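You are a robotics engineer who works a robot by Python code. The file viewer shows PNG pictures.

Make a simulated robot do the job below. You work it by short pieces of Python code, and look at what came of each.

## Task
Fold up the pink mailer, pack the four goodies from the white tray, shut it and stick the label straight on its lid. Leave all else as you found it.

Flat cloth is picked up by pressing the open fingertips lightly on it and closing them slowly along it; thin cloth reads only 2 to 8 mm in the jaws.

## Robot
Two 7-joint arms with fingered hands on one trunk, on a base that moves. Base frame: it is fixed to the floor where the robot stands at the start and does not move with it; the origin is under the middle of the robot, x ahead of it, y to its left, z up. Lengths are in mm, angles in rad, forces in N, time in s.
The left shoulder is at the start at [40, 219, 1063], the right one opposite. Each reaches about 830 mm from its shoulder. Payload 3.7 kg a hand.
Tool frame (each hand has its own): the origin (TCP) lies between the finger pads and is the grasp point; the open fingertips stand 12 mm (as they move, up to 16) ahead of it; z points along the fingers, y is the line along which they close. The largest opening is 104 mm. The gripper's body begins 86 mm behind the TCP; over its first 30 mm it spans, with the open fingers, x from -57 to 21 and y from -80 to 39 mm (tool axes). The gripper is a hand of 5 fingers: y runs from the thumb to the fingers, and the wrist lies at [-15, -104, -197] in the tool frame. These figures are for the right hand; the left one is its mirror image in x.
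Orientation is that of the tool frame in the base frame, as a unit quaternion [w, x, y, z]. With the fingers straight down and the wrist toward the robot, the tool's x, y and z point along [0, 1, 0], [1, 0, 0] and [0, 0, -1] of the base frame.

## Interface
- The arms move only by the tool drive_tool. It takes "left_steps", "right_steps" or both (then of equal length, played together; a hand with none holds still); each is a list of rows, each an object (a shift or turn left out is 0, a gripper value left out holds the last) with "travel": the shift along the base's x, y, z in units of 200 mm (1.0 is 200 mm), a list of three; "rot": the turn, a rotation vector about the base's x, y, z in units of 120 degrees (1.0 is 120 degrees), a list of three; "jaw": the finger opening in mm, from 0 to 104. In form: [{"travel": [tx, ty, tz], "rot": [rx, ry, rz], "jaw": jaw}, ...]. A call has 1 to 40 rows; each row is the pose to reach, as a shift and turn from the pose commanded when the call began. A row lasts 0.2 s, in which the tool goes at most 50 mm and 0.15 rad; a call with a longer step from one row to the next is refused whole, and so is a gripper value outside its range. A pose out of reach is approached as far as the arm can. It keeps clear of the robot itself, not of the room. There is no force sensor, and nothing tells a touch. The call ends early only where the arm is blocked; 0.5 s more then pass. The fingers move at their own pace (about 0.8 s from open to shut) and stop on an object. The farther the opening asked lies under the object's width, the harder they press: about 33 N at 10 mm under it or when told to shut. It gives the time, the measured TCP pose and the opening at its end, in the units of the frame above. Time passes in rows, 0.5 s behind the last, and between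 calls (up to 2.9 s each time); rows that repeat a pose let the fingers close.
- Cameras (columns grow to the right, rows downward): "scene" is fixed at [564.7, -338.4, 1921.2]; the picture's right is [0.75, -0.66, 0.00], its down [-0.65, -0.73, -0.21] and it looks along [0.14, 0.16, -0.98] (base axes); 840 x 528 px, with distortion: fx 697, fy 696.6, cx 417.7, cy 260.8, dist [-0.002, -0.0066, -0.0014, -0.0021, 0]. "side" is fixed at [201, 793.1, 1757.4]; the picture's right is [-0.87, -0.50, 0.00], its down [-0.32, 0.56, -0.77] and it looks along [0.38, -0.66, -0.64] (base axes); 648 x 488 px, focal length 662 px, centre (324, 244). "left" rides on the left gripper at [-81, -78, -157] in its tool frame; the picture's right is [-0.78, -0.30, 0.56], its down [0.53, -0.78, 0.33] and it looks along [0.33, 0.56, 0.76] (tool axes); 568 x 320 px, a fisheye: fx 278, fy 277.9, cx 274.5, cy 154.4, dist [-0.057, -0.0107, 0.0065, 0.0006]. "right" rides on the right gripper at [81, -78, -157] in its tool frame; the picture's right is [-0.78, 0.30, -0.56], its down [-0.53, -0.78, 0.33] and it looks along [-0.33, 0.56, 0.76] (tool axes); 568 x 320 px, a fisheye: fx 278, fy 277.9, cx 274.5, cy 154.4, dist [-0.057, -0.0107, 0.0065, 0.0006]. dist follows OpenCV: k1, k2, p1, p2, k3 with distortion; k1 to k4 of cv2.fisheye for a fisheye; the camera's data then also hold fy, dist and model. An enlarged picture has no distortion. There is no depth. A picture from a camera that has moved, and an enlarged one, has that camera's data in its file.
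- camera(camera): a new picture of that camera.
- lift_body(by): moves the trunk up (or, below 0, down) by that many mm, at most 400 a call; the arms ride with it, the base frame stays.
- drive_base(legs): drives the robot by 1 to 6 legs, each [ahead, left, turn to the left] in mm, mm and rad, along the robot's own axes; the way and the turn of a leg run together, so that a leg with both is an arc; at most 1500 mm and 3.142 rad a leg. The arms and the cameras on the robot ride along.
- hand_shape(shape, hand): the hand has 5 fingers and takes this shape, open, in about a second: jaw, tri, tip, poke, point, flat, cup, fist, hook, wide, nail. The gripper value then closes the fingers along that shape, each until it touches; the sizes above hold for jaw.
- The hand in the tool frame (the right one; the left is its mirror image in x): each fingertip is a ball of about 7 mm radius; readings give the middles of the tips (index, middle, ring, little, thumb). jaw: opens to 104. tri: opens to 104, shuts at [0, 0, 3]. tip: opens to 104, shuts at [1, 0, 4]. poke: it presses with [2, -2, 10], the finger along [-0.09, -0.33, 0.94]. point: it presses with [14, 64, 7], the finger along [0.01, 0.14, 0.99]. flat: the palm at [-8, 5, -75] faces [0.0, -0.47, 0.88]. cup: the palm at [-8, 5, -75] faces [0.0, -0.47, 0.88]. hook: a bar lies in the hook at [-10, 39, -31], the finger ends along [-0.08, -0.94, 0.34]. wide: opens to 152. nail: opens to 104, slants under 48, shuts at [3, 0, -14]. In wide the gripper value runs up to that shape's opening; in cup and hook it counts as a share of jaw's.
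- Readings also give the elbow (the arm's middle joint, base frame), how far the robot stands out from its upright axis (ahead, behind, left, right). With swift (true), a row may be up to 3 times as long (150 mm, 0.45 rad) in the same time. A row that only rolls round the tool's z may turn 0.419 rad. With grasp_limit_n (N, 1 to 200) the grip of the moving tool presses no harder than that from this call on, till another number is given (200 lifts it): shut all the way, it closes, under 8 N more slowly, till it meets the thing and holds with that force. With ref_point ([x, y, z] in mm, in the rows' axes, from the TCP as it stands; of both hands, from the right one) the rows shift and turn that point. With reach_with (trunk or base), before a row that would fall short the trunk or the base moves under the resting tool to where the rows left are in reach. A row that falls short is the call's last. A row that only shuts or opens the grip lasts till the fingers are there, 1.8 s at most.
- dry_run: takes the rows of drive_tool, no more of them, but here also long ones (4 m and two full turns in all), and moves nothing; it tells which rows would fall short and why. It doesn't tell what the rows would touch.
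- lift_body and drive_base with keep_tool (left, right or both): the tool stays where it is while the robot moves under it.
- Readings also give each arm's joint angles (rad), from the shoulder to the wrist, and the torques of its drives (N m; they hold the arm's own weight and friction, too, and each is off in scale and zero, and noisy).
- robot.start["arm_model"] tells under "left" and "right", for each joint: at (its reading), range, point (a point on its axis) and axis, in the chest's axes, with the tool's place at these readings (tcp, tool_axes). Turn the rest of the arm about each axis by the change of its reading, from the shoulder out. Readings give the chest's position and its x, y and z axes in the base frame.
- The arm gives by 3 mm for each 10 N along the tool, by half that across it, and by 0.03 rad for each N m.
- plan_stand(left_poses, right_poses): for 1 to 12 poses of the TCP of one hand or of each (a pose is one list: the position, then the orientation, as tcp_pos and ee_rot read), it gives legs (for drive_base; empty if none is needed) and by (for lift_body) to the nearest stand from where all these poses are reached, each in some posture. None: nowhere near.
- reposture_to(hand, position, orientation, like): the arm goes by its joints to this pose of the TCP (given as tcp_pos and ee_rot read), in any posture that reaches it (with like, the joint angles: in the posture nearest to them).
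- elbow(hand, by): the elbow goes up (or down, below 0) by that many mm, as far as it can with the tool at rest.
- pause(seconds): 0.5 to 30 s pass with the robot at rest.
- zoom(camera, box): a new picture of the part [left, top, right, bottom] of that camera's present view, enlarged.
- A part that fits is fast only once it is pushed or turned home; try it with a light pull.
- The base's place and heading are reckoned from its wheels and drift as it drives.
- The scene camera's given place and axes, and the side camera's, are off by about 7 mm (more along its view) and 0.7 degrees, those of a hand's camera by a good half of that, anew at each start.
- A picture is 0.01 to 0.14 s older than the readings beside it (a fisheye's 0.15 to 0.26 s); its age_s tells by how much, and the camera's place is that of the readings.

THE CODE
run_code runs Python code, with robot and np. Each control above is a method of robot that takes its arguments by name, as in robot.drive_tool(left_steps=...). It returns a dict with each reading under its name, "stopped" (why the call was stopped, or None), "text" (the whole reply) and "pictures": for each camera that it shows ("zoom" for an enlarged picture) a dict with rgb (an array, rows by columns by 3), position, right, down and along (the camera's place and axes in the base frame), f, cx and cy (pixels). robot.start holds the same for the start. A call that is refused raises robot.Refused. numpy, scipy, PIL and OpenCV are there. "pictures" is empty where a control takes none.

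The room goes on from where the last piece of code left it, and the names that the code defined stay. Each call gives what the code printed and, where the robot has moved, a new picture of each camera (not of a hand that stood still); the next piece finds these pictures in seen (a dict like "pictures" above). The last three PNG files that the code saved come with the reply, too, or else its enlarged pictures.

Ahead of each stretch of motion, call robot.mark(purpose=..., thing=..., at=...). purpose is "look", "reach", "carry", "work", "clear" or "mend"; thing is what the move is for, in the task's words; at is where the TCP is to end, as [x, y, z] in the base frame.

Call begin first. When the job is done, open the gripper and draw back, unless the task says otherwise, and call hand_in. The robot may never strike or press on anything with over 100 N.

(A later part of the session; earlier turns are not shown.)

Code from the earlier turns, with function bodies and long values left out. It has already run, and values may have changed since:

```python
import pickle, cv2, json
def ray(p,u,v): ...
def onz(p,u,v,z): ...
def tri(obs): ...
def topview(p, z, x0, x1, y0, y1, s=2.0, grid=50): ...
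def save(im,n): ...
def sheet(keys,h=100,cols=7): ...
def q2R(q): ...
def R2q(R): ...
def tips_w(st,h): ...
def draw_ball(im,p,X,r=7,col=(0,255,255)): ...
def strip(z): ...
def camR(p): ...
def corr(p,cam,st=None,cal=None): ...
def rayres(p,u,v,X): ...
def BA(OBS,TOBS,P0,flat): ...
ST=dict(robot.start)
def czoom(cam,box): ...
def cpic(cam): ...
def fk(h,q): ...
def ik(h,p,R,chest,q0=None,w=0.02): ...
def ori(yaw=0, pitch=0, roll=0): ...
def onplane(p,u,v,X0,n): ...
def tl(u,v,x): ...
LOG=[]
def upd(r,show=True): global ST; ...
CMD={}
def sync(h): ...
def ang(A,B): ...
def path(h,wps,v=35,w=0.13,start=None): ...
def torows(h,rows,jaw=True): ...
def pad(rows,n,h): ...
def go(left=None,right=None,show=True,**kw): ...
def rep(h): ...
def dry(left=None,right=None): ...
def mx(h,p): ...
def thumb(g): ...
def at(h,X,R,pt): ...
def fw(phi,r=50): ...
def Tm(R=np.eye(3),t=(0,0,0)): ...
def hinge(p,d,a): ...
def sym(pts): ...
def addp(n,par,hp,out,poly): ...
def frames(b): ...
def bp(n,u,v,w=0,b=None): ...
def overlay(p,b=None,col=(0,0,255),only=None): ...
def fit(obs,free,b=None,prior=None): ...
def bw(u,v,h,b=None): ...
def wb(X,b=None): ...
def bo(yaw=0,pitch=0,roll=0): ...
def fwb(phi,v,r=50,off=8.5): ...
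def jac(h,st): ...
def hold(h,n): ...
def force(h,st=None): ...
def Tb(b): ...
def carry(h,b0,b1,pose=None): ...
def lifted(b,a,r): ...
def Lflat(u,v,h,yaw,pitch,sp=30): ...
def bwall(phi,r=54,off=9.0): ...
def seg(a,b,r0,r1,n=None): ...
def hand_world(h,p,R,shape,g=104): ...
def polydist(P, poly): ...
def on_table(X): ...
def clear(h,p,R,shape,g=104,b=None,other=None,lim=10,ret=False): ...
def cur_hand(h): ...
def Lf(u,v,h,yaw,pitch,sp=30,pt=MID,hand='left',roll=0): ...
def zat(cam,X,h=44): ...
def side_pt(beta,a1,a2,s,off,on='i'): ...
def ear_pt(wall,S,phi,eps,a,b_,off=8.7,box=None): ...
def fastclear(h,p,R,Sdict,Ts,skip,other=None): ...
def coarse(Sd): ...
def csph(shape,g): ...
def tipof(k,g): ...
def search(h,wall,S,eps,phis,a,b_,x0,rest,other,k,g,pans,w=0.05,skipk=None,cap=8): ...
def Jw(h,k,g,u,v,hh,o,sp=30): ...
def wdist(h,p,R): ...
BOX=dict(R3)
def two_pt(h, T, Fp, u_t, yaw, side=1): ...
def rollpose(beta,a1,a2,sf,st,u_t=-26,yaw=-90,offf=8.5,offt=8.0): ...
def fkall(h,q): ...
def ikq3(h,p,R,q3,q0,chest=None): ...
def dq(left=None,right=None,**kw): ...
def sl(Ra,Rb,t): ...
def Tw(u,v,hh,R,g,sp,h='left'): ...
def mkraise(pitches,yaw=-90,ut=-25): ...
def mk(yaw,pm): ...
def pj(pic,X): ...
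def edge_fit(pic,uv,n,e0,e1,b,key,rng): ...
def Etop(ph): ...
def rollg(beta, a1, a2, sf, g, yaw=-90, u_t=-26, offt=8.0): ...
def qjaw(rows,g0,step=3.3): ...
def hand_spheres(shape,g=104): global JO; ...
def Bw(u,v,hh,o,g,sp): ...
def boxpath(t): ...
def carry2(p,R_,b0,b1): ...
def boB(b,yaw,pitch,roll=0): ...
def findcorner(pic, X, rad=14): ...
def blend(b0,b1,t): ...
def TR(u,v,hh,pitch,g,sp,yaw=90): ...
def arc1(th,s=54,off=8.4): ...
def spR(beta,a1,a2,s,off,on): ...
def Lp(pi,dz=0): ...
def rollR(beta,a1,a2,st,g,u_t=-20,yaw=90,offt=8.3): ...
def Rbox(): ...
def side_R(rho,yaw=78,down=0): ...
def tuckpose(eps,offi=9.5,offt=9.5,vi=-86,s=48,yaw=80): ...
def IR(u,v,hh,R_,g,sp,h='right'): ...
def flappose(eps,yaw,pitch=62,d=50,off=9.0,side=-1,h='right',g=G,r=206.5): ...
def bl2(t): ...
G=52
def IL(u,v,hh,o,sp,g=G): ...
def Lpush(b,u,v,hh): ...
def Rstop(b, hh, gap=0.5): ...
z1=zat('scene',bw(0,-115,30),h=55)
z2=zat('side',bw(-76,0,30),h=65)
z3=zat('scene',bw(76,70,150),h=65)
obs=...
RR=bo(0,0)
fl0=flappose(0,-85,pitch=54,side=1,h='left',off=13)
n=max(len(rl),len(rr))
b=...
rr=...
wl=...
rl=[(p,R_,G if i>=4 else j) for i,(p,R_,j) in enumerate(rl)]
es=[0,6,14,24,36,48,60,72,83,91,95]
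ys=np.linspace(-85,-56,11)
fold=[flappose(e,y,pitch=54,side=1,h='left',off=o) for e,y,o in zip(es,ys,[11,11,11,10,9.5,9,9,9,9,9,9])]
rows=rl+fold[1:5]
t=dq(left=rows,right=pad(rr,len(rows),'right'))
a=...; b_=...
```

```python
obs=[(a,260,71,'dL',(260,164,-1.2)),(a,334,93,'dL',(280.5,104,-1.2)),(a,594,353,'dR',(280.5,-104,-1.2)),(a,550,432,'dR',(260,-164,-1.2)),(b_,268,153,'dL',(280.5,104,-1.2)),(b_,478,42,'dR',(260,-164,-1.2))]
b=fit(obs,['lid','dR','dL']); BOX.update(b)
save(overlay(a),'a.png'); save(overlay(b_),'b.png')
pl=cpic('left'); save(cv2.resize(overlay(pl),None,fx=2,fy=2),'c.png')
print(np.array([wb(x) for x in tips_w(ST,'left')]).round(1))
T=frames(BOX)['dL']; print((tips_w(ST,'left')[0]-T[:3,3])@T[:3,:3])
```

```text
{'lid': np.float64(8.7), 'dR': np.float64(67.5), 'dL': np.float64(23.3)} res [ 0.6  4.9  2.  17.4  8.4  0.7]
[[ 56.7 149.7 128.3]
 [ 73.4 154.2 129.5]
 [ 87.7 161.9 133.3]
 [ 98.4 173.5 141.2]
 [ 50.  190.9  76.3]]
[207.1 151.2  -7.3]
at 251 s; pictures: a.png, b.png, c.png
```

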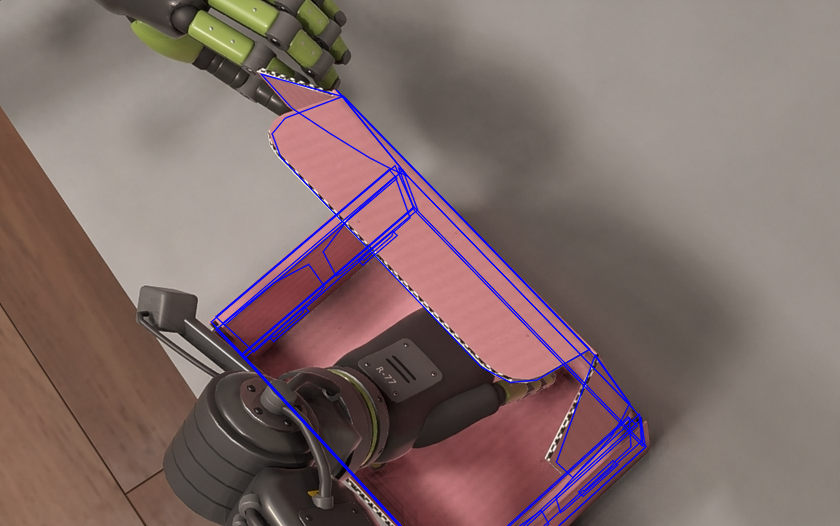

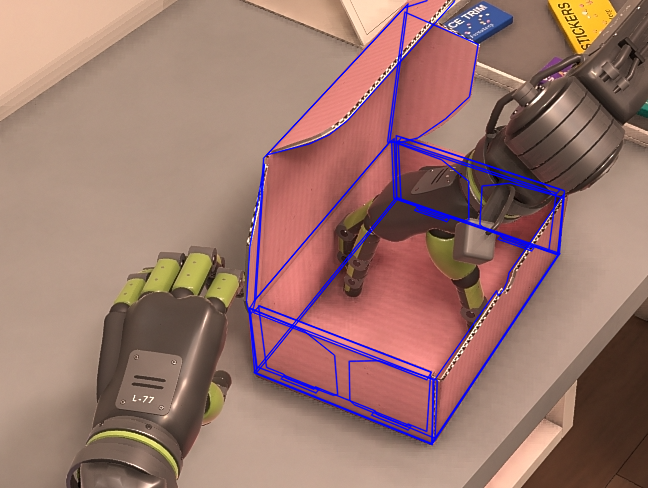

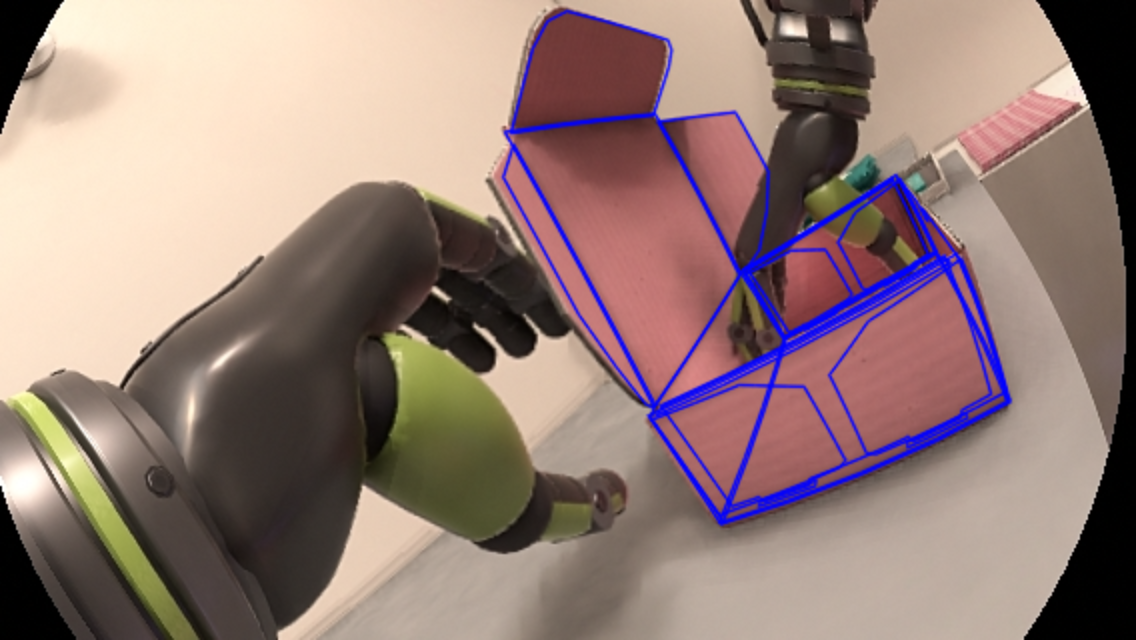

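```python
rows=[]
for e,y,g_ in zip([34,46,58,70,81,90,96],np.linspace(-70.5,-56,7),[9,9,8,7,5,4,4]):
    BOX['lid']=g_; l=flappose(e,y,pitch=54,side=1,h='left',off=8.5,d=49); rows.append(l)
    b=dict(BOX); b['dL']=e
    print(e,wb(l[0]).round(0),clear('left',l[0],l[1],'jaw',G,b=b,other=cur_hand('right'),lim=8))
print(wb(CMD['left'][0]))
t=dq(left=rows); print(t)
if t.startswith('every'):
    robot.mark(purpose='work',thing='left dust flap of the pink mailer',at=[float(x) for x in rows[-1][0]])
    r=go(left=rows)
    force('left')
    BOX['dL']=96
    a=zat('scene',bw(40,40,100),h=110); pl=cpic('left')
    save(overlay(a),'a.png'); save(cv2.resize(overlay(pl),None,fx=2,fy=2),'c.png')
```

```text
34 [ 47. 171. 101.] i/dL:-1
46 [ 38. 165. 100.] i/dL:-1
58 [ 30. 158. 100.] i/dL:-1
70 [ 24. 149. 100.] i/dL:-1
81 [ 22. 140. 102.] i/dL:-1
90 [ 20. 133. 102.] i/dL:-1 m/dL:7
96 [ 19. 127. 102.] i/dL:-1 m/dL:6
[ 57.7 171.3 105.3]
every row is in reach
left at [649.8, 136.1, 966.7] err [-3.   1.1  2.1] rot err [-0.  -0.   0.4] gap 51.8 q [0.403, 0.918, -0.553, 1.852, 2.33, -0.387, -1.323] tau [11.05, 4.17, 6.76, 4.9, 0.52, -0.29, 0.25] t 253.2
left wrist residual [0.21, -0.48, -0.04] min-norm F [-2.  -1.4  0.8]
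at 253 s; pictures: scene, left, side, a.png, c.png
```

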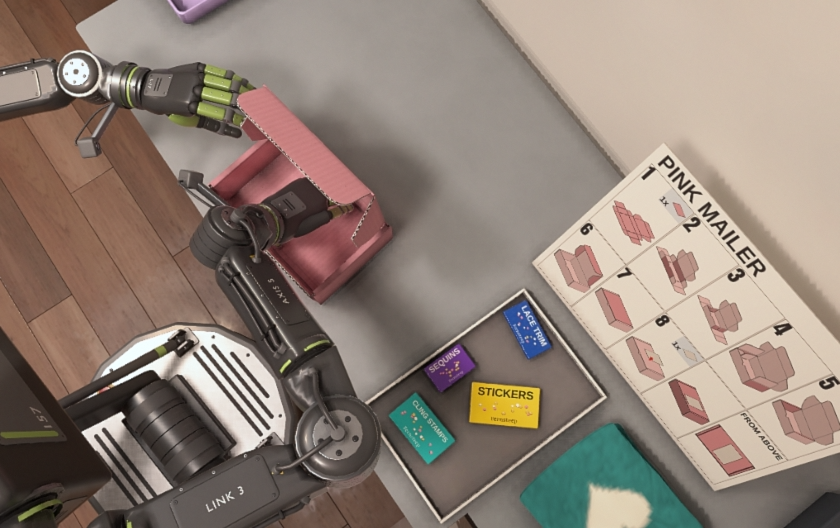

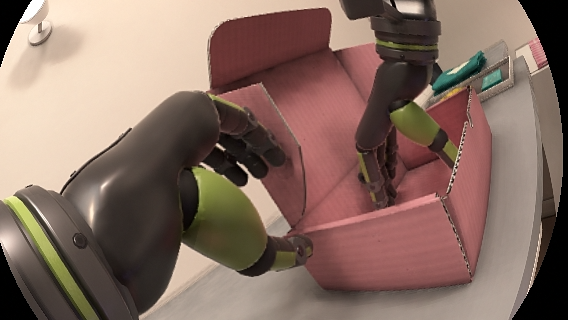

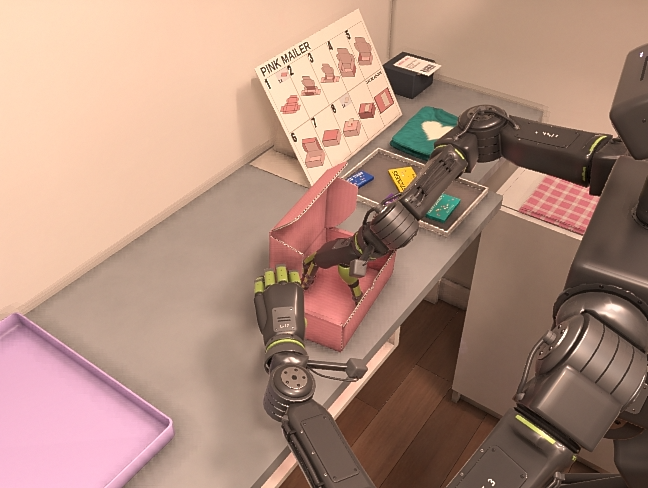

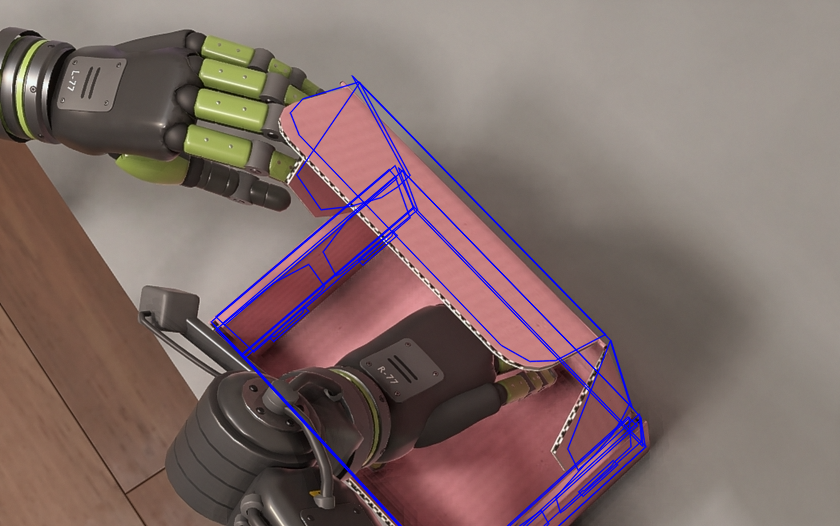

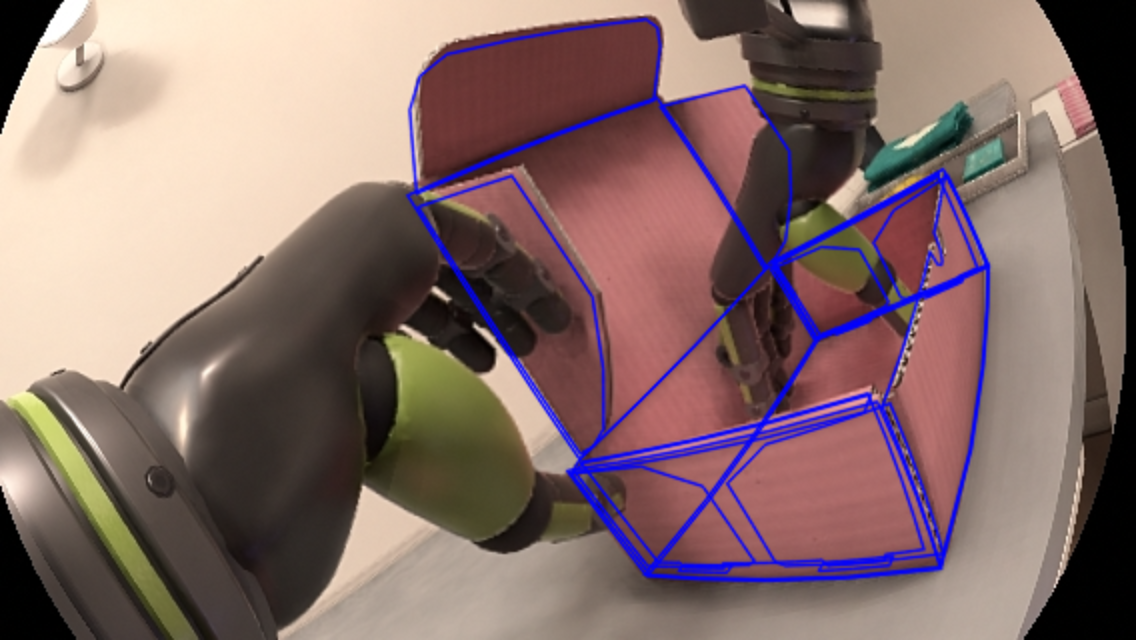

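```python
BOX['lid']=6; BOX['dL']=93
g1=czoom('scene',[370,280,620,480]); g2=czoom('side',[335,150,475,240]); g3=czoom('scene',[540,205,660,325])
save(g1['rgb'],'a.png'); save(g2['rgb'],'b.png'); save(g3['rgb'],'c.png')
print(g1['rgb'].shape,g2['rgb'].shape)
```

```text
(526, 840, 3) (488, 648, 3)
at 253 s; pictures: a.png, b.png, c.png
```

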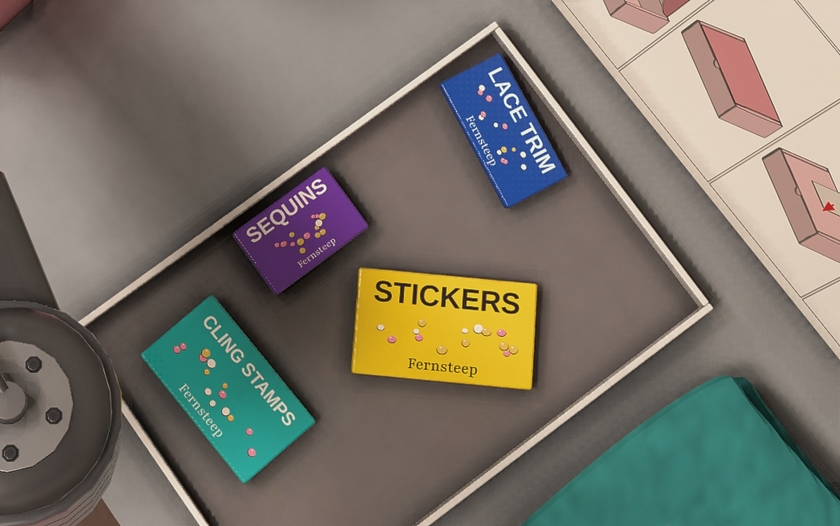

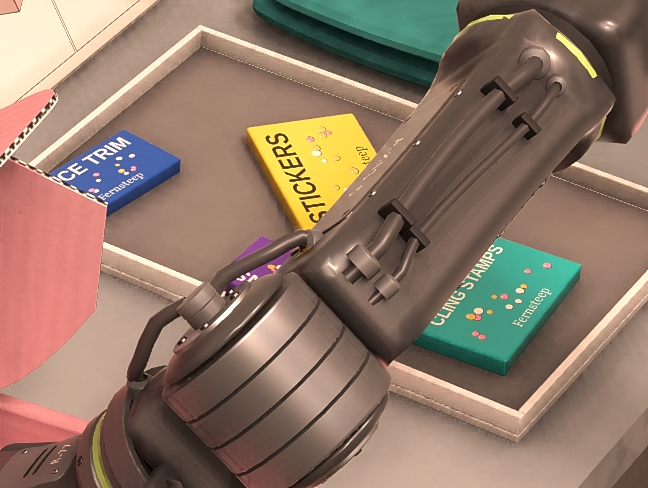

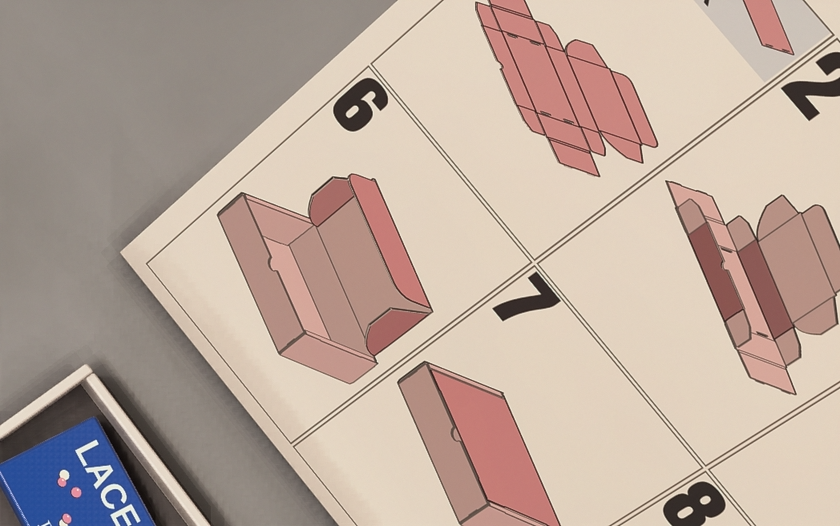

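```python
for n,o in {'laceB':[(g1,568,176),(g2,131,130)],'laceC':[(g1,506,208),(g2,180,158)],'stTR':[(g1,537,283),(g2,246,127)],'stBR':[(g1,531,389),(g2,353,113)],'clBR':[(g1,245,483),(g2,581,263)],'clBL':[(g1,141,355),(g2,506,361)],'seqBR':[(g1,368,226),(g2,260,236)],'trayFR':[(g1,713,307),(g2,201,26)]}.items():
    X,e=tri(o); print(n,X.round(1),e)
def height(pic,top,bot,z):
    X=onz(pic,*top,z); o,d=ray(pic,*bot); t=((X-o)[:2]@d[:2])/(d[:2]@d[:2]); return z-(o+t*d)[2]
print('thick lace',height(g2,(180,158),(180,172),876),'cling',height(g2,(506,361),(505,376),876),height(g2,(581,263),(579,279),876),'stick',height(g2,(246,127),(247,139),876),'tray',height(g2,(519,419),(518,443),885))
def rect(pic,cs,z):
    P=np.array([onz(pic,u,v,z) for u,v in cs])[:,:2]; c=P.mean(0); L=((P[1]-P[0])+(P[2]-P[3]))/2; W=((P[0]-P[3])+(P[1]-P[2]))/2
    return dict(c=c,L=np.linalg.norm(L),W=np.linalg.norm(W),a=np.degrees(np.arctan2(L[1],L[0])),P=P)
GC={'lace':[(500,54),(568,176),(506,208),(441,86)],'stick':[(359,268),(537,283),(531,389),(352,373)],'cling':[(211,295),(315,421),(245,483),(141,355)],'seq':[(233,236),(325,167),(368,226),(277,294)]}
for k,cs in GC.items():
    d=rect(g1,cs,876); print(k,d['c'].round(1),round(d['L'],1),round(d['W'],1),round(d['a'],1))
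save(topview(g1,876,480,840,-520,-250,s=2.4),'a.png')
```

```text
laceB [ 781.7 -393.7  872.3] [1.7, 1.7]
laceC [ 745.3 -382.6  873. ] [0.7, 0.7]
stTR [ 728.9 -424.5  873. ] [0.1, 0.1]
stBR [ 686.5 -464.1  872.6] [0.1, 0.1]
clBR [ 535.1 -396.3  874. ] [0.3, 0.3]
clBL [ 537.6 -307.   873.4] [0.4, 0.4]
seqBR [ 679.6 -338.4  875.2] [0.4, 0.4]
trayFR [ 792.5 -499.3  874.1] [0.4, 0.4]
thick lace 8.57485725429433 cling 8.82023990477444 9.594991754643502 stick 7.340968923226569 tray 13.829169697333896
lace [ 773.2 -350.1] 78.0 39.4 -104.6
stick [ 673. -408.] 99.2 57.6 -46.5
cling [ 561.4 -352.3] 89.0 50.6 -91.5
seq [ 649.3 -315.4] 64.3 40.5 -5.2
at 253 s; pictures: a.png
```

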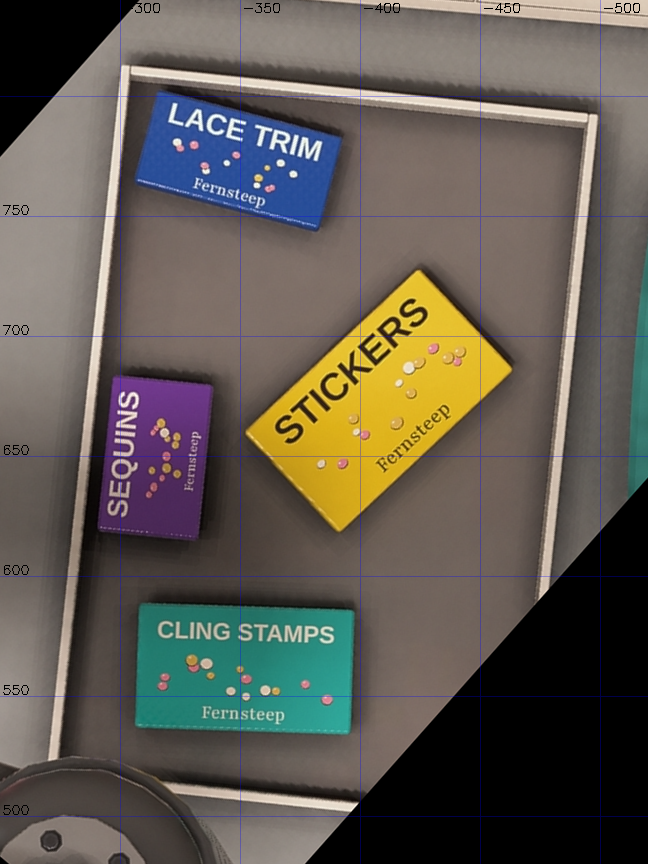

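```python
seenG=set()
for st in LOG:
    for h in('right',):
        g=st[h+'_finger_gap']; k=(st.get(h+'_shape'),round(g/6))
        if k not in seenG and st.get(h+'_shape') in('jaw','wide'):
            seenG.add(k); T=np.array(st[h+'_fingertips']); print(k[0],g,T[0],T[1],T[2],T[4])
g4=czoom('scene',[490,280,580,370]); g5=czoom('scene',[410,335,490,400])
save(g4['rgb'],'a.png'); save(g5['rgb'],'b.png')
```

```text
jaw 103.8 [ 6.5 57.9  3.2] [-11.1  58.4   4. ] [-28.2  58.9  -0.2] [  0.3 -58.8   1.5]
jaw 49.6 [ 6.3 32.6  3.6] [-11.3  32.4   4. ] [-27.6  32.5   1.1] [ -0.3 -32.8   3.5]
jaw 59.0 [ 5.6 36.7  4. ] [-10.9  37.1   3.7] [-27.4  36.8   0.1] [ -0.1 -38.2   3.2]
jaw 38.2 [ 6.5 26.8  4.5] [-11.4  26.4   4.1] [-26.9  28.3   0.1] [ -0.1 -28.7   2.7]
jaw 0.0 [6.1 4.9 4.9] [-6.2  2.8  2.7] [-27.5  -0.5   0. ] [ 2.3 -8.1  2.3]
jaw 79.0 [ 6.  47.3  4.6] [-10.7  47.4   4. ] [-27.7  47.1   1.1] [  0.1 -48.7   3.2]
jaw 94.6 [ 6.2 56.9  2.5] [-12.1  58.8   2.8] [-28.3  57.9  -0.2] [ -0.1 -57.8   2. ]
jaw 51.3 [ 5.9 32.7  4.8] [-11.1  32.3   4. ] [-26.9  32.8  -0.3] [  0.5 -32.2   3.6]
jaw 81.4 [ 6.2 46.9  3.8] [-11.6  47.1   3.5] [-26.6  46.7   1.2] [  0.4 -48.1   3.2]
wide 150.3 [  5.5  82.6 -14.2] [-11.4  81.4 -12.8] [-27.8  79.9 -14.3] [  0.  -82.8 -14.1]
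wide 44.3 [ 6.2 30.   3.9] [-11.   29.5   4.5] [-26.6  32.2  -1.1] [  0.2 -28.6   1. ]
wide 102.4 [ 5.6 57.3  2.7] [-11.   57.7   3.8] [-27.1  58.3  -0.1] [ -0.2 -58.1   2.2]
wide 98.1 [ 5.7 58.1  3.4] [-10.5  59.3   3.8] [-28.1  60.1   0.6] [ -0.1 -57.6   2.3]
wide 36.2 [ 5.6 22.   3. ] [-10.9  24.    3.1] [-26.2  17.9  -0.1] [  0.9 -25.8   2.7]
wide 46.8 [ 6.2 31.2  3.8] [-10.5  30.5   3.9] [-26.3  31.3  -0.4] [ -0.7 -32.3   3.8]
wide 26.9 [ 6.1 23.3  4.2] [-11.   23.4   3.5] [-27.2  22.2   0. ] [  1.4 -12.4   1.4]
wide 9.1 [10.  10.4  3.7] [-11.5  12.5   3.3] [-26.9  13.    0.1] [ 3.1 -6.1  0.7]
wide 52.2 [ 7.1 33.9  4.4] [-11.4  32.8   3.7] [-27.   33.5   0.4] [ -6.1 -34.3   3.8]
wide 78.7 [ 6.5 47.2  4.2] [-10.7  47.7   4.2] [-27.4  46.4   0.1] [ -0.2 -48.4   3.5]
at 253 s; pictures: a.png, b.png
```

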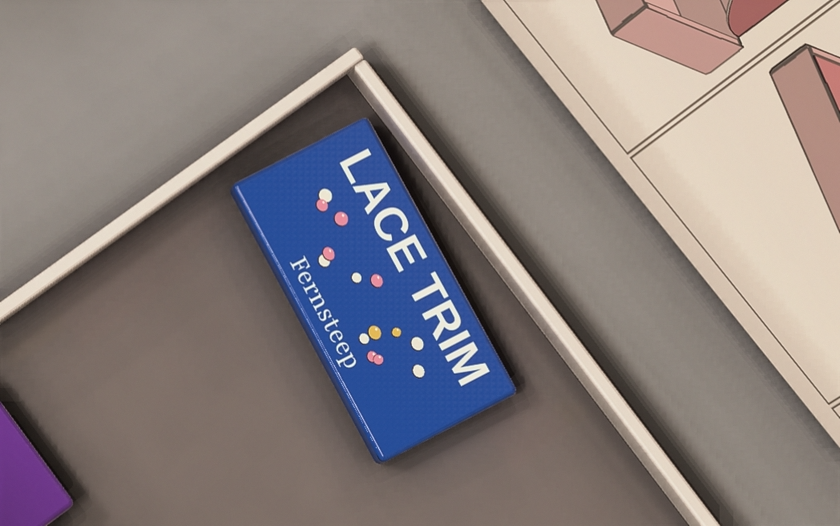

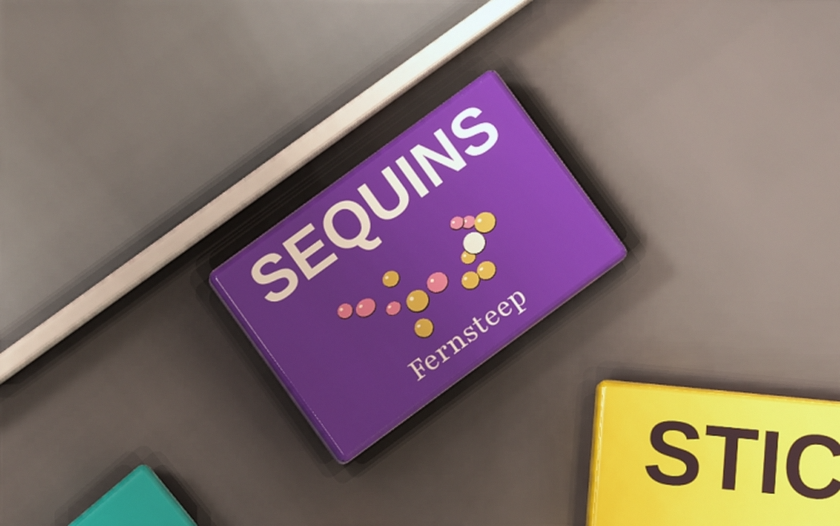

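```python
lace=rect(g4,[(368,118),(517,391),(381,463),(235,186)],873); print(lace)
seq=rect(g5,[(208,277),(494,68),(629,254),(343,465)],876); print(seq)
stick=rect(g1,GC['stick'],872.5); cling=rect(g1,GC['cling'],873.5); print(stick,cling)
rimA,rimB=onz(g4,353,70,874),onz(g4,700,520,874); print('rim inner edge',rimA,rimB)
def axes(yaw): a=np.radians(yaw); return np.array([np.cos(a),np.sin(a),0]),np.array([-np.sin(a),np.cos(a),0])
yl=lace['a']+90; f_,l_=axes(yl); cl=np.r_[lace['c'],0]
nr=np.cross([0,0,1],rimB-rimA); nr/=np.linalg.norm(nr)
for s in(0,-10,-16,-20,-27,-33,-37):
    E=cl+f_*lace['W']/2+l_*s; print(s,'gap',round(float((rimA-E)[:2]@nr[:2]),1))
RLa=ori(yl,0); Pl=cl-22*l_-6*f_
BOX['dL']=50
Lw=[IL(20,128,131,(-56,54),18),IL(18,170,138,(-60,56),26)]
rl=path('left',Lw)
RR=CMD['right'][1]
wr=[(bw(-3,-4,22),RR,92,14),(bw(-20,-8,70),RR,76,40),(bw(-58,-50,98),bo(-3,0),62,40),(bw(-68,-150,100),ori(-6,0),54,46),(np.array([660,-270,950]),ori(-10,0),50,46),(Pl+[-8,6,918],RLa,50,40),(Pl+[0,0,900],RLa,50,16)]
rr=[tuple(CMD['right'])]*2+qjaw(path('right',wr),100)
b=dict(BOX); b['lid']=6
for i,r in enumerate(rr):
    l=rl[min(i,len(rl)-1)]
    print(i,r[0].round(0),round(r[2]),round(wdist('right',r[0],r[1])),clear('right',r[0],r[1],'jaw',r[2],b=b,other=hand_world('left',l[0],l[1],'jaw',G),lim=10))
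print(len(rl),dq(left=pad(rl,len(rr),'left'),right=rr))
```

```text
{'c': array([ 774.3, -349.9]), 'L': np.float64(78.89487072883466), 'W': np.float64(39.354052590336416), 'a': np.float64(-104.98374988788416), 'P': array([[ 803.4, -316.8],
       [ 783.3, -392.9],
       [ 744.8, -383.1],
       [ 765.6, -306.9]])}
{'c': array([ 649.5, -315.2]), 'L': np.float64(64.72146855849996), 'W': np.float64(41.55160200023643), 'a': np.float64(-5.767349712247352), 'P': array([[ 619.4, -291.3],
       [ 683.9, -297.8],
       [ 679.5, -339.1],
       [ 615.2, -332.6]])}
{'c': array([ 673.4, -408.3]), 'L': np.float64(99.53582629261115), 'W': np.float64(57.772046830181296), 'a': np.float64(-46.46690654354735), 'P': array([[ 660. , -352.4],
       [ 728.9, -424.6],
       [ 686.4, -464.1],
       [ 618.2, -392.1]])} {'c': array([ 561.4, -352.3]), 'L': np.float64(89.16529689694337), 'W': np.float64(50.74077063648401), 'a': np.float64(-91.54112162307264), 'P': array([[ 588. , -308.4],
       [ 585.6, -397.5],
       [ 534.9, -396.4],
       [ 537.2, -307.1]])}
rim inner edge [ 808.9 -305.1  874. ] [ 795.1 -446.9  874. ]
0 gap 10.7
-10 gap 12.3
-16 gap 13.3
-20 gap 14.0
-27 gap 15.1
-33 gap 16.1
-37 gap 16.7
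0 [637.   4. 861.] 100 422 r/base:-8 m/base:-8 t/desk:-8 i/base:-7 i/desk:-7 m/desk:-7 t/base:-7 r/desk:-6 m/B:5 r/B:8 t/F:9
1 [637.   4. 861.] 100 422 r/base:-8 m/base:-8 t/desk:-8 i/base:-7 i/desk:-7 m/desk:-7 t/base:-7 r/desk:-6 m/B:5 r/B:8 t/F:9
2 [636.   4. 870.] 96 420 m/base:-3 i/base:-3 t/base:-2 m/desk:-1 i/desk:-0 t/desk:0 r/base:1 r/desk:3 m/B:7
3 [634.   3. 889.] 90 414 
4 [621.  -0. 927.] 78 396 t/F:4
5 [599. -16. 950.] 69 369 
6 [581. -48. 960.] 62 339 
7 [577. -88. 962.] 58 319 
8 [ 575. -134.  962.] 55 304 
9 [ 581. -172.  962.] 55 302 
10 [ 604. -209.  959.] 55 322 
11 [ 635. -243.  954.] 51 354 
12 [ 663. -274.  949.] 51 385 
13 [ 692. -305.  943.] 51 419 
14 [ 723. -335.  934.] 51 455 
15 [ 747. -357.  924.] 51 484 
16 [ 758. -366.  913.] 51 498 
17 [ 763. -370.  900.] 51 505 
3 every row is in reach
at 253 s; pictures: scene, side
```

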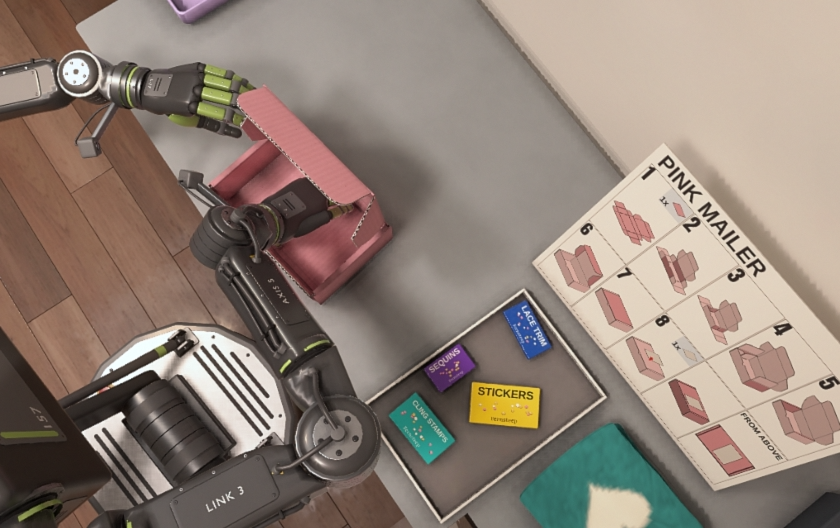

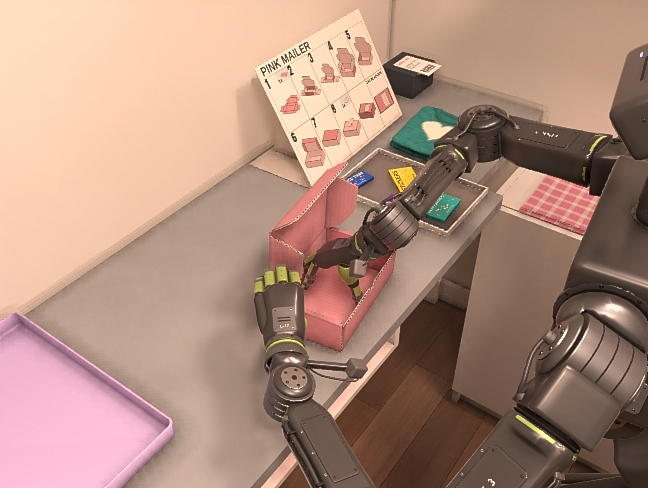

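```python
wr=[(bw(-2,-4,22),RR,100,14),(bw(-11,-8,72),RR,78,40),(bw(-56,-50,100),bo(-3,0),62,40),(bw(-68,-150,100),ori(-6,0),54,46),(np.array([660,-270,950]),ori(-10,0),50,46),(Pl+[-8,6,918],RLa,50,40),(Pl+[0,0,900],RLa,50,16)]
rr=[tuple(CMD['right'])]*2+qjaw(path('right',wr),100)
rr=[(p,R_,50.0 if j<56 else j) for p,R_,j in rr]
print([round(r[2]) for r in rr])
for i,r in enumerate(rr[2:10]): print(i,clear('right',r[0],r[1],'jaw',r[2],b=b,lim=10))
t=dq(left=pad(rl,len(rr),'left'),right=rr); print(t)
if t.startswith('every'):
    robot.mark(purpose='reach',thing='blue goodie (lace trim)',at=[float(x) for x in rr[-1][0]])
    r=go(left=rl,right=rr)
    pr=cpic('right'); save(cv2.resize(pr['rgb'],None,fx=2,fy=2),'c.png')
    a=zat('scene',bw(30,0,100),h=110); save(overlay(a),'a.png')
    z=zat('side',[775,-360,880],h=36); save(z['rgb'],'b.png')
```

```text
[100, 100, 100, 96, 80, 71, 62, 59, 50, 50, 50, 50, 50, 50, 50, 50, 50, 50]
0 m/base:-3 i/base:-3 t/base:-2 m/desk:-1 i/desk:-0 t/desk:1 r/base:1 r/desk:3 m/B:5 t/F:8 r/B:8
1 m/B:8 m/lid:8 t/F:9
2 
3 
4 
5 
6 
7 
every row is in reach
left at [643.9, 200.0, 978.4] err [-0.9  1.   3. ] rot err [-0.1  0.   0.1] gap 52.5 q [0.286, 0.941, -0.307, 1.735, 2.48, -0.693, -1.435] tau [11.25, 6.67, 7.1, 4.13, 0.79, 0.03, 0.3] t 257.7
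right at [762.6, -372.0, 900.9] err [-0.2 -2.4  0.9] rot err [0.1 0.1 0. ] gap 49.9 q [1.468, 0.93, -1.59, 1.361, 1.054, -0.99, 0.864] tau [16.53, 0.28, 7.51, 0.31, -0.49, 0.44, 0.11] t 257.7
at 258 s; pictures: scene, right, left, side, c.png, a.png, b.png
```

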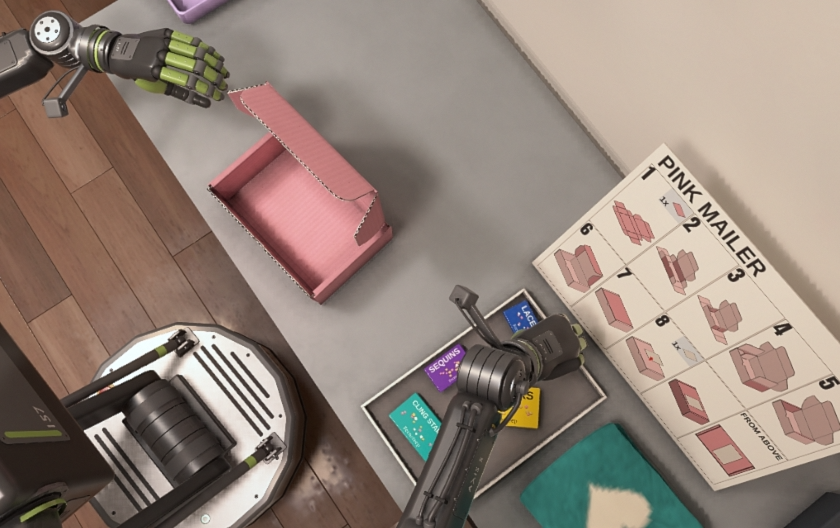

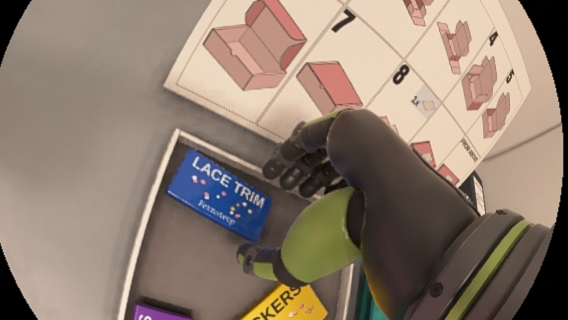

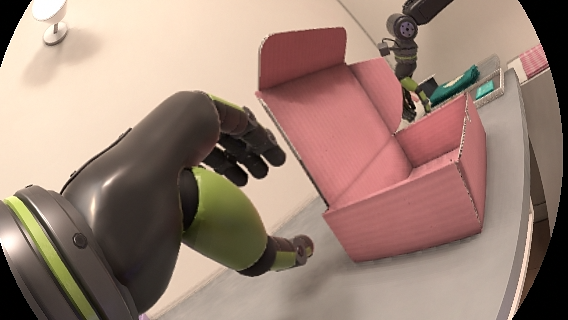

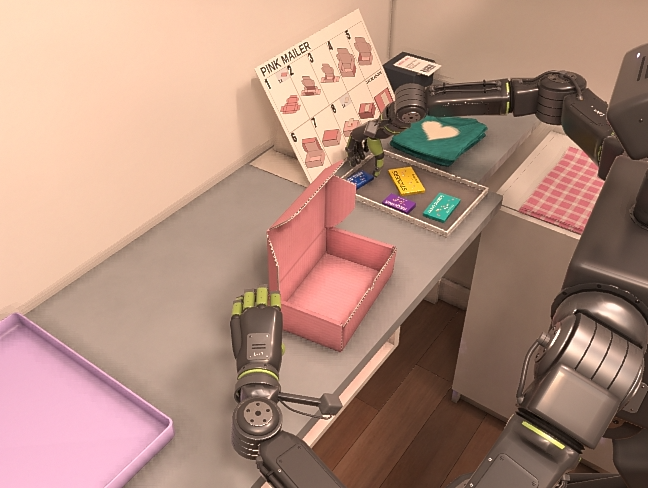

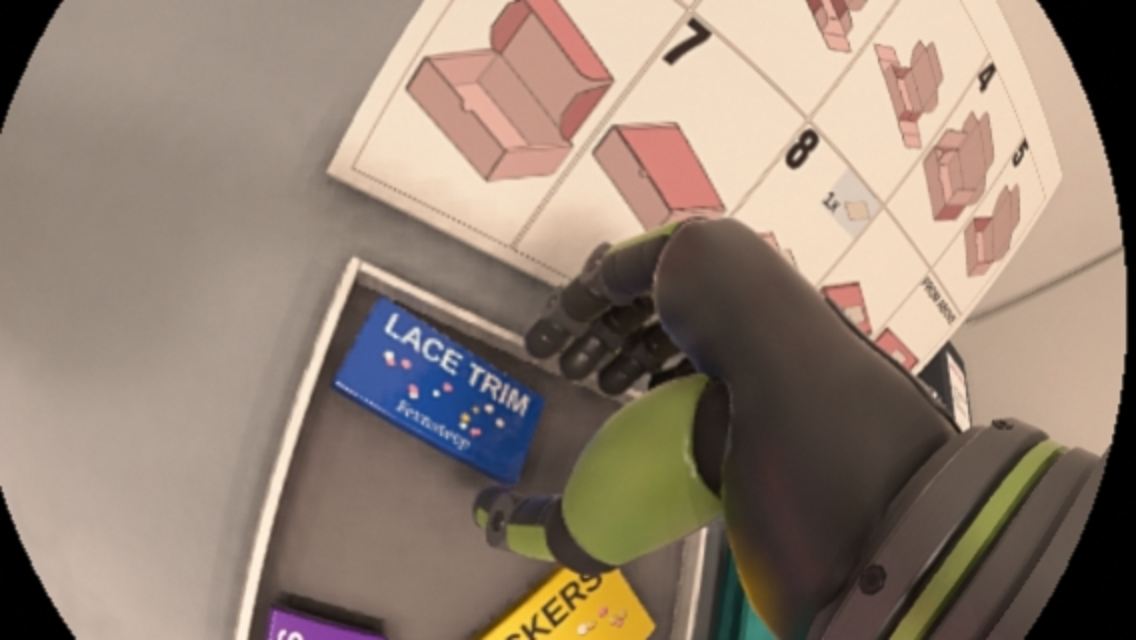

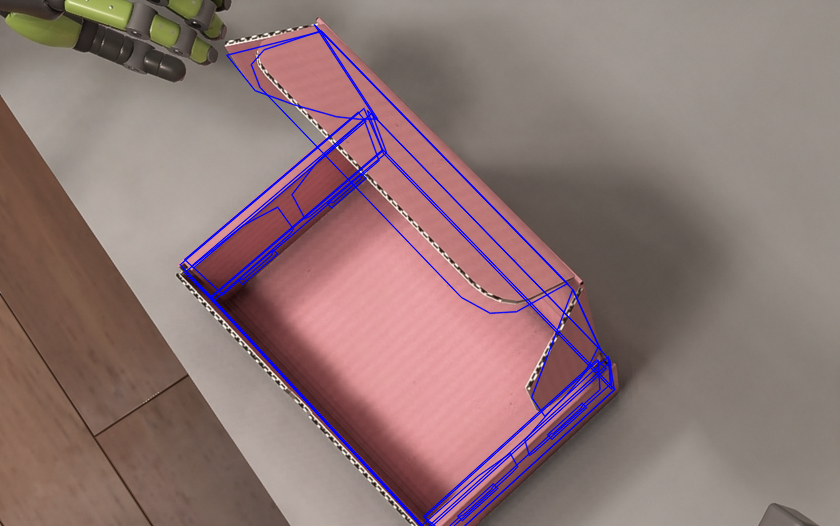

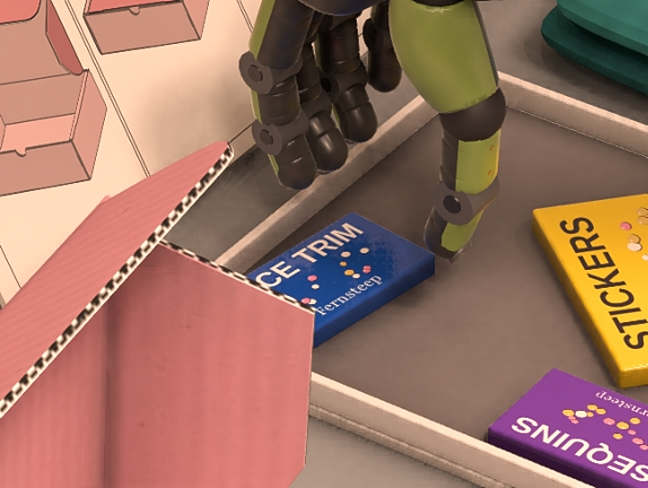

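```python
hz=czoom('right',[150,115,300,265])
im=hz['rgb'].copy()
for X in tips_w(ST,'right'):
    u,v=pj(hz,X); cv2.circle(im,(int(u),int(v)),3,(255,0,0),-1)
for P in lace['P']:
    u,v=pj(hz,np.r_[P,873]); cv2.circle(im,(int(u),int(v)),3,(0,255,0),-1)
for P in(rimA,rimB):
    u,v=pj(hz,P); cv2.circle(im,(int(u),int(v)),3,(0,255,0),-1)
save(cv2.resize(im,None,fx=2,fy=2),'a.png'); print(im.shape)
im=z['rgb'].copy()
for X in tips_w(ST,'right'):
    u,v=pj(z,X); cv2.circle(im,(int(u),int(v)),3,(255,0,0),-1)
for P in lace['P']:
    u,v=pj(z,np.r_[P,873]); cv2.circle(im,(int(u),int(v)),3,(0,255,0),-1)
save(im,'b.png')
print('thick',height(z,(434,258),(435,277),873),'stick',height(z,(620,371),(620,387),873),height(z,(533,209),(534,226),873),'seq',height(z,(489,427),(489,444),875))
```

```text
(568, 568, 3)
thick 7.949542839320998 stick 6.585612126566616 7.134478626732971 seq 6.962024276720399
at 258 s; pictures: a.png, b.png
```

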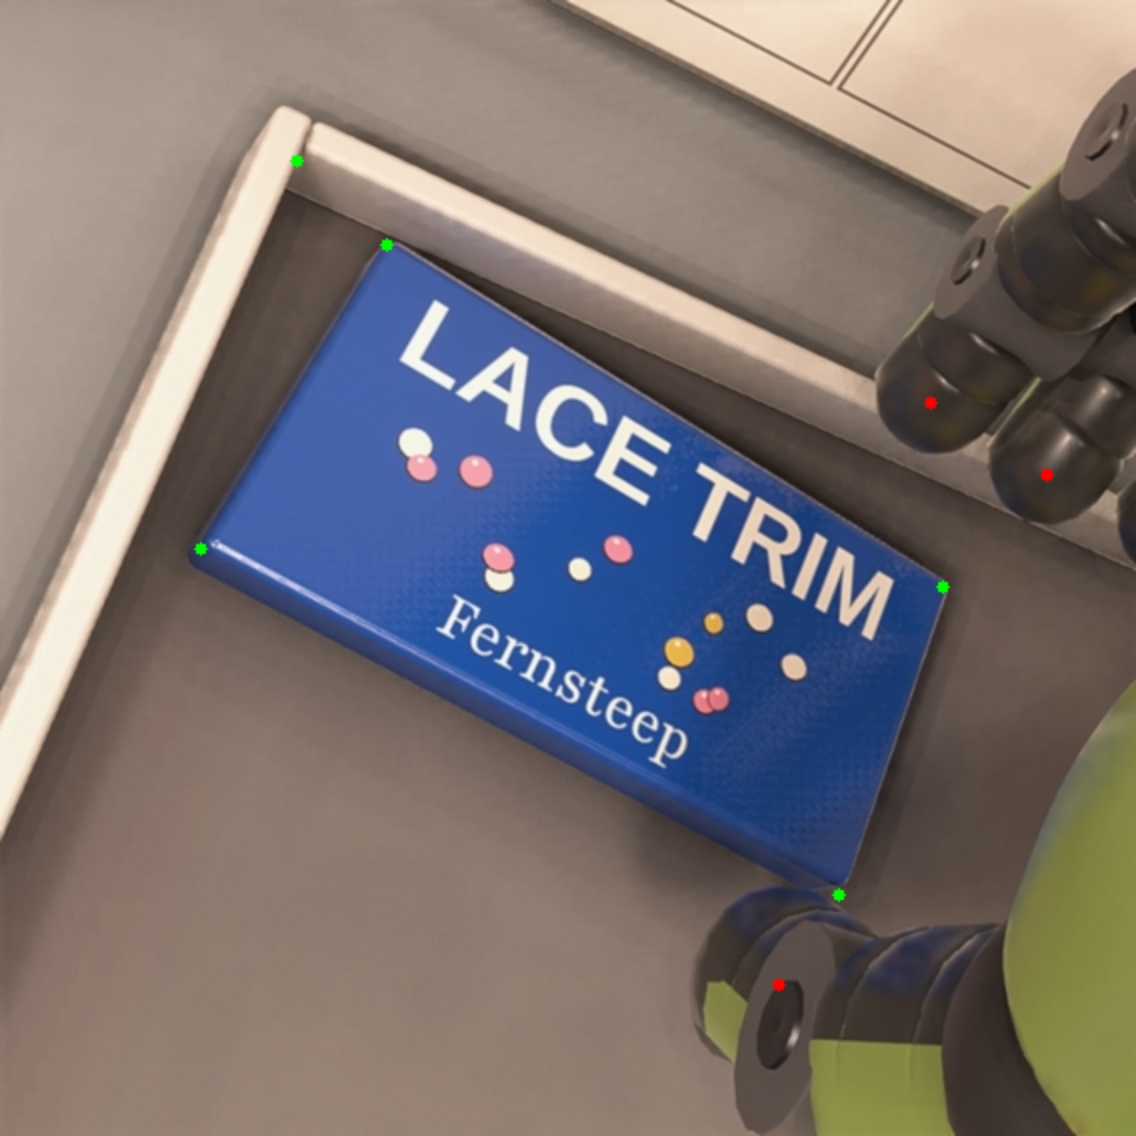

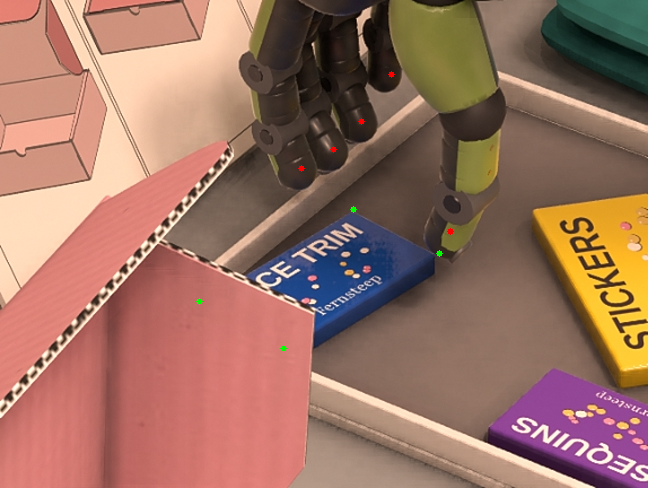

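```python
P0=cl-19.5*l_-7*f_
rows=[(P0+[0,0,889],RLa,50),(P0+[0,0,881],RLa,50),(P0-1*f_+[0,0,877.5],RLa,50),(P0-4*f_+[0,0,874.5],RLa,50),(P0-7.5*f_+[0,0,872.8],RLa,50)]
rows+=[(rows[-1][0],RLa,28)]
robot.mark(purpose='reach',thing='blue goodie (lace trim)',at=[float(x) for x in rows[-1][0]])
r=go(right=rows,grasp_limit_n=12); force('right')
print(np.array(ST['right_fingertips']))
hz=czoom('right',[170,115,340,285]); save(hz['rgb'],'a.png')
z=zat('side',[775,-360,880],h=30); save(z['rgb'],'b.png')
```

```text
right at [756.8, -363.7, 877.0] err [1.6 1.3 4.2] rot err [ 0.1 -0.1  0. ] gap 37.4 q [1.415, 0.929, -1.593, 1.384, 1.0, -0.956, 0.923] tau [12.39, -0.01, 5.21, 0.13, -0.27, 0.15, 0.06] t 259.7
right wrist residual [0.22, -0.19, -0.03] min-norm F [-1.3  0.4 -0.7]
[[  6.2  23.6   3.5]
 [-11.5  24.2   4.2]
 [-26.8  20.8   0.1]
 [-42.   22.8 -11.9]
 [ -0.6 -29.1   2.9]]
at 260 s; pictures: scene, right, side, a.png, b.png
```

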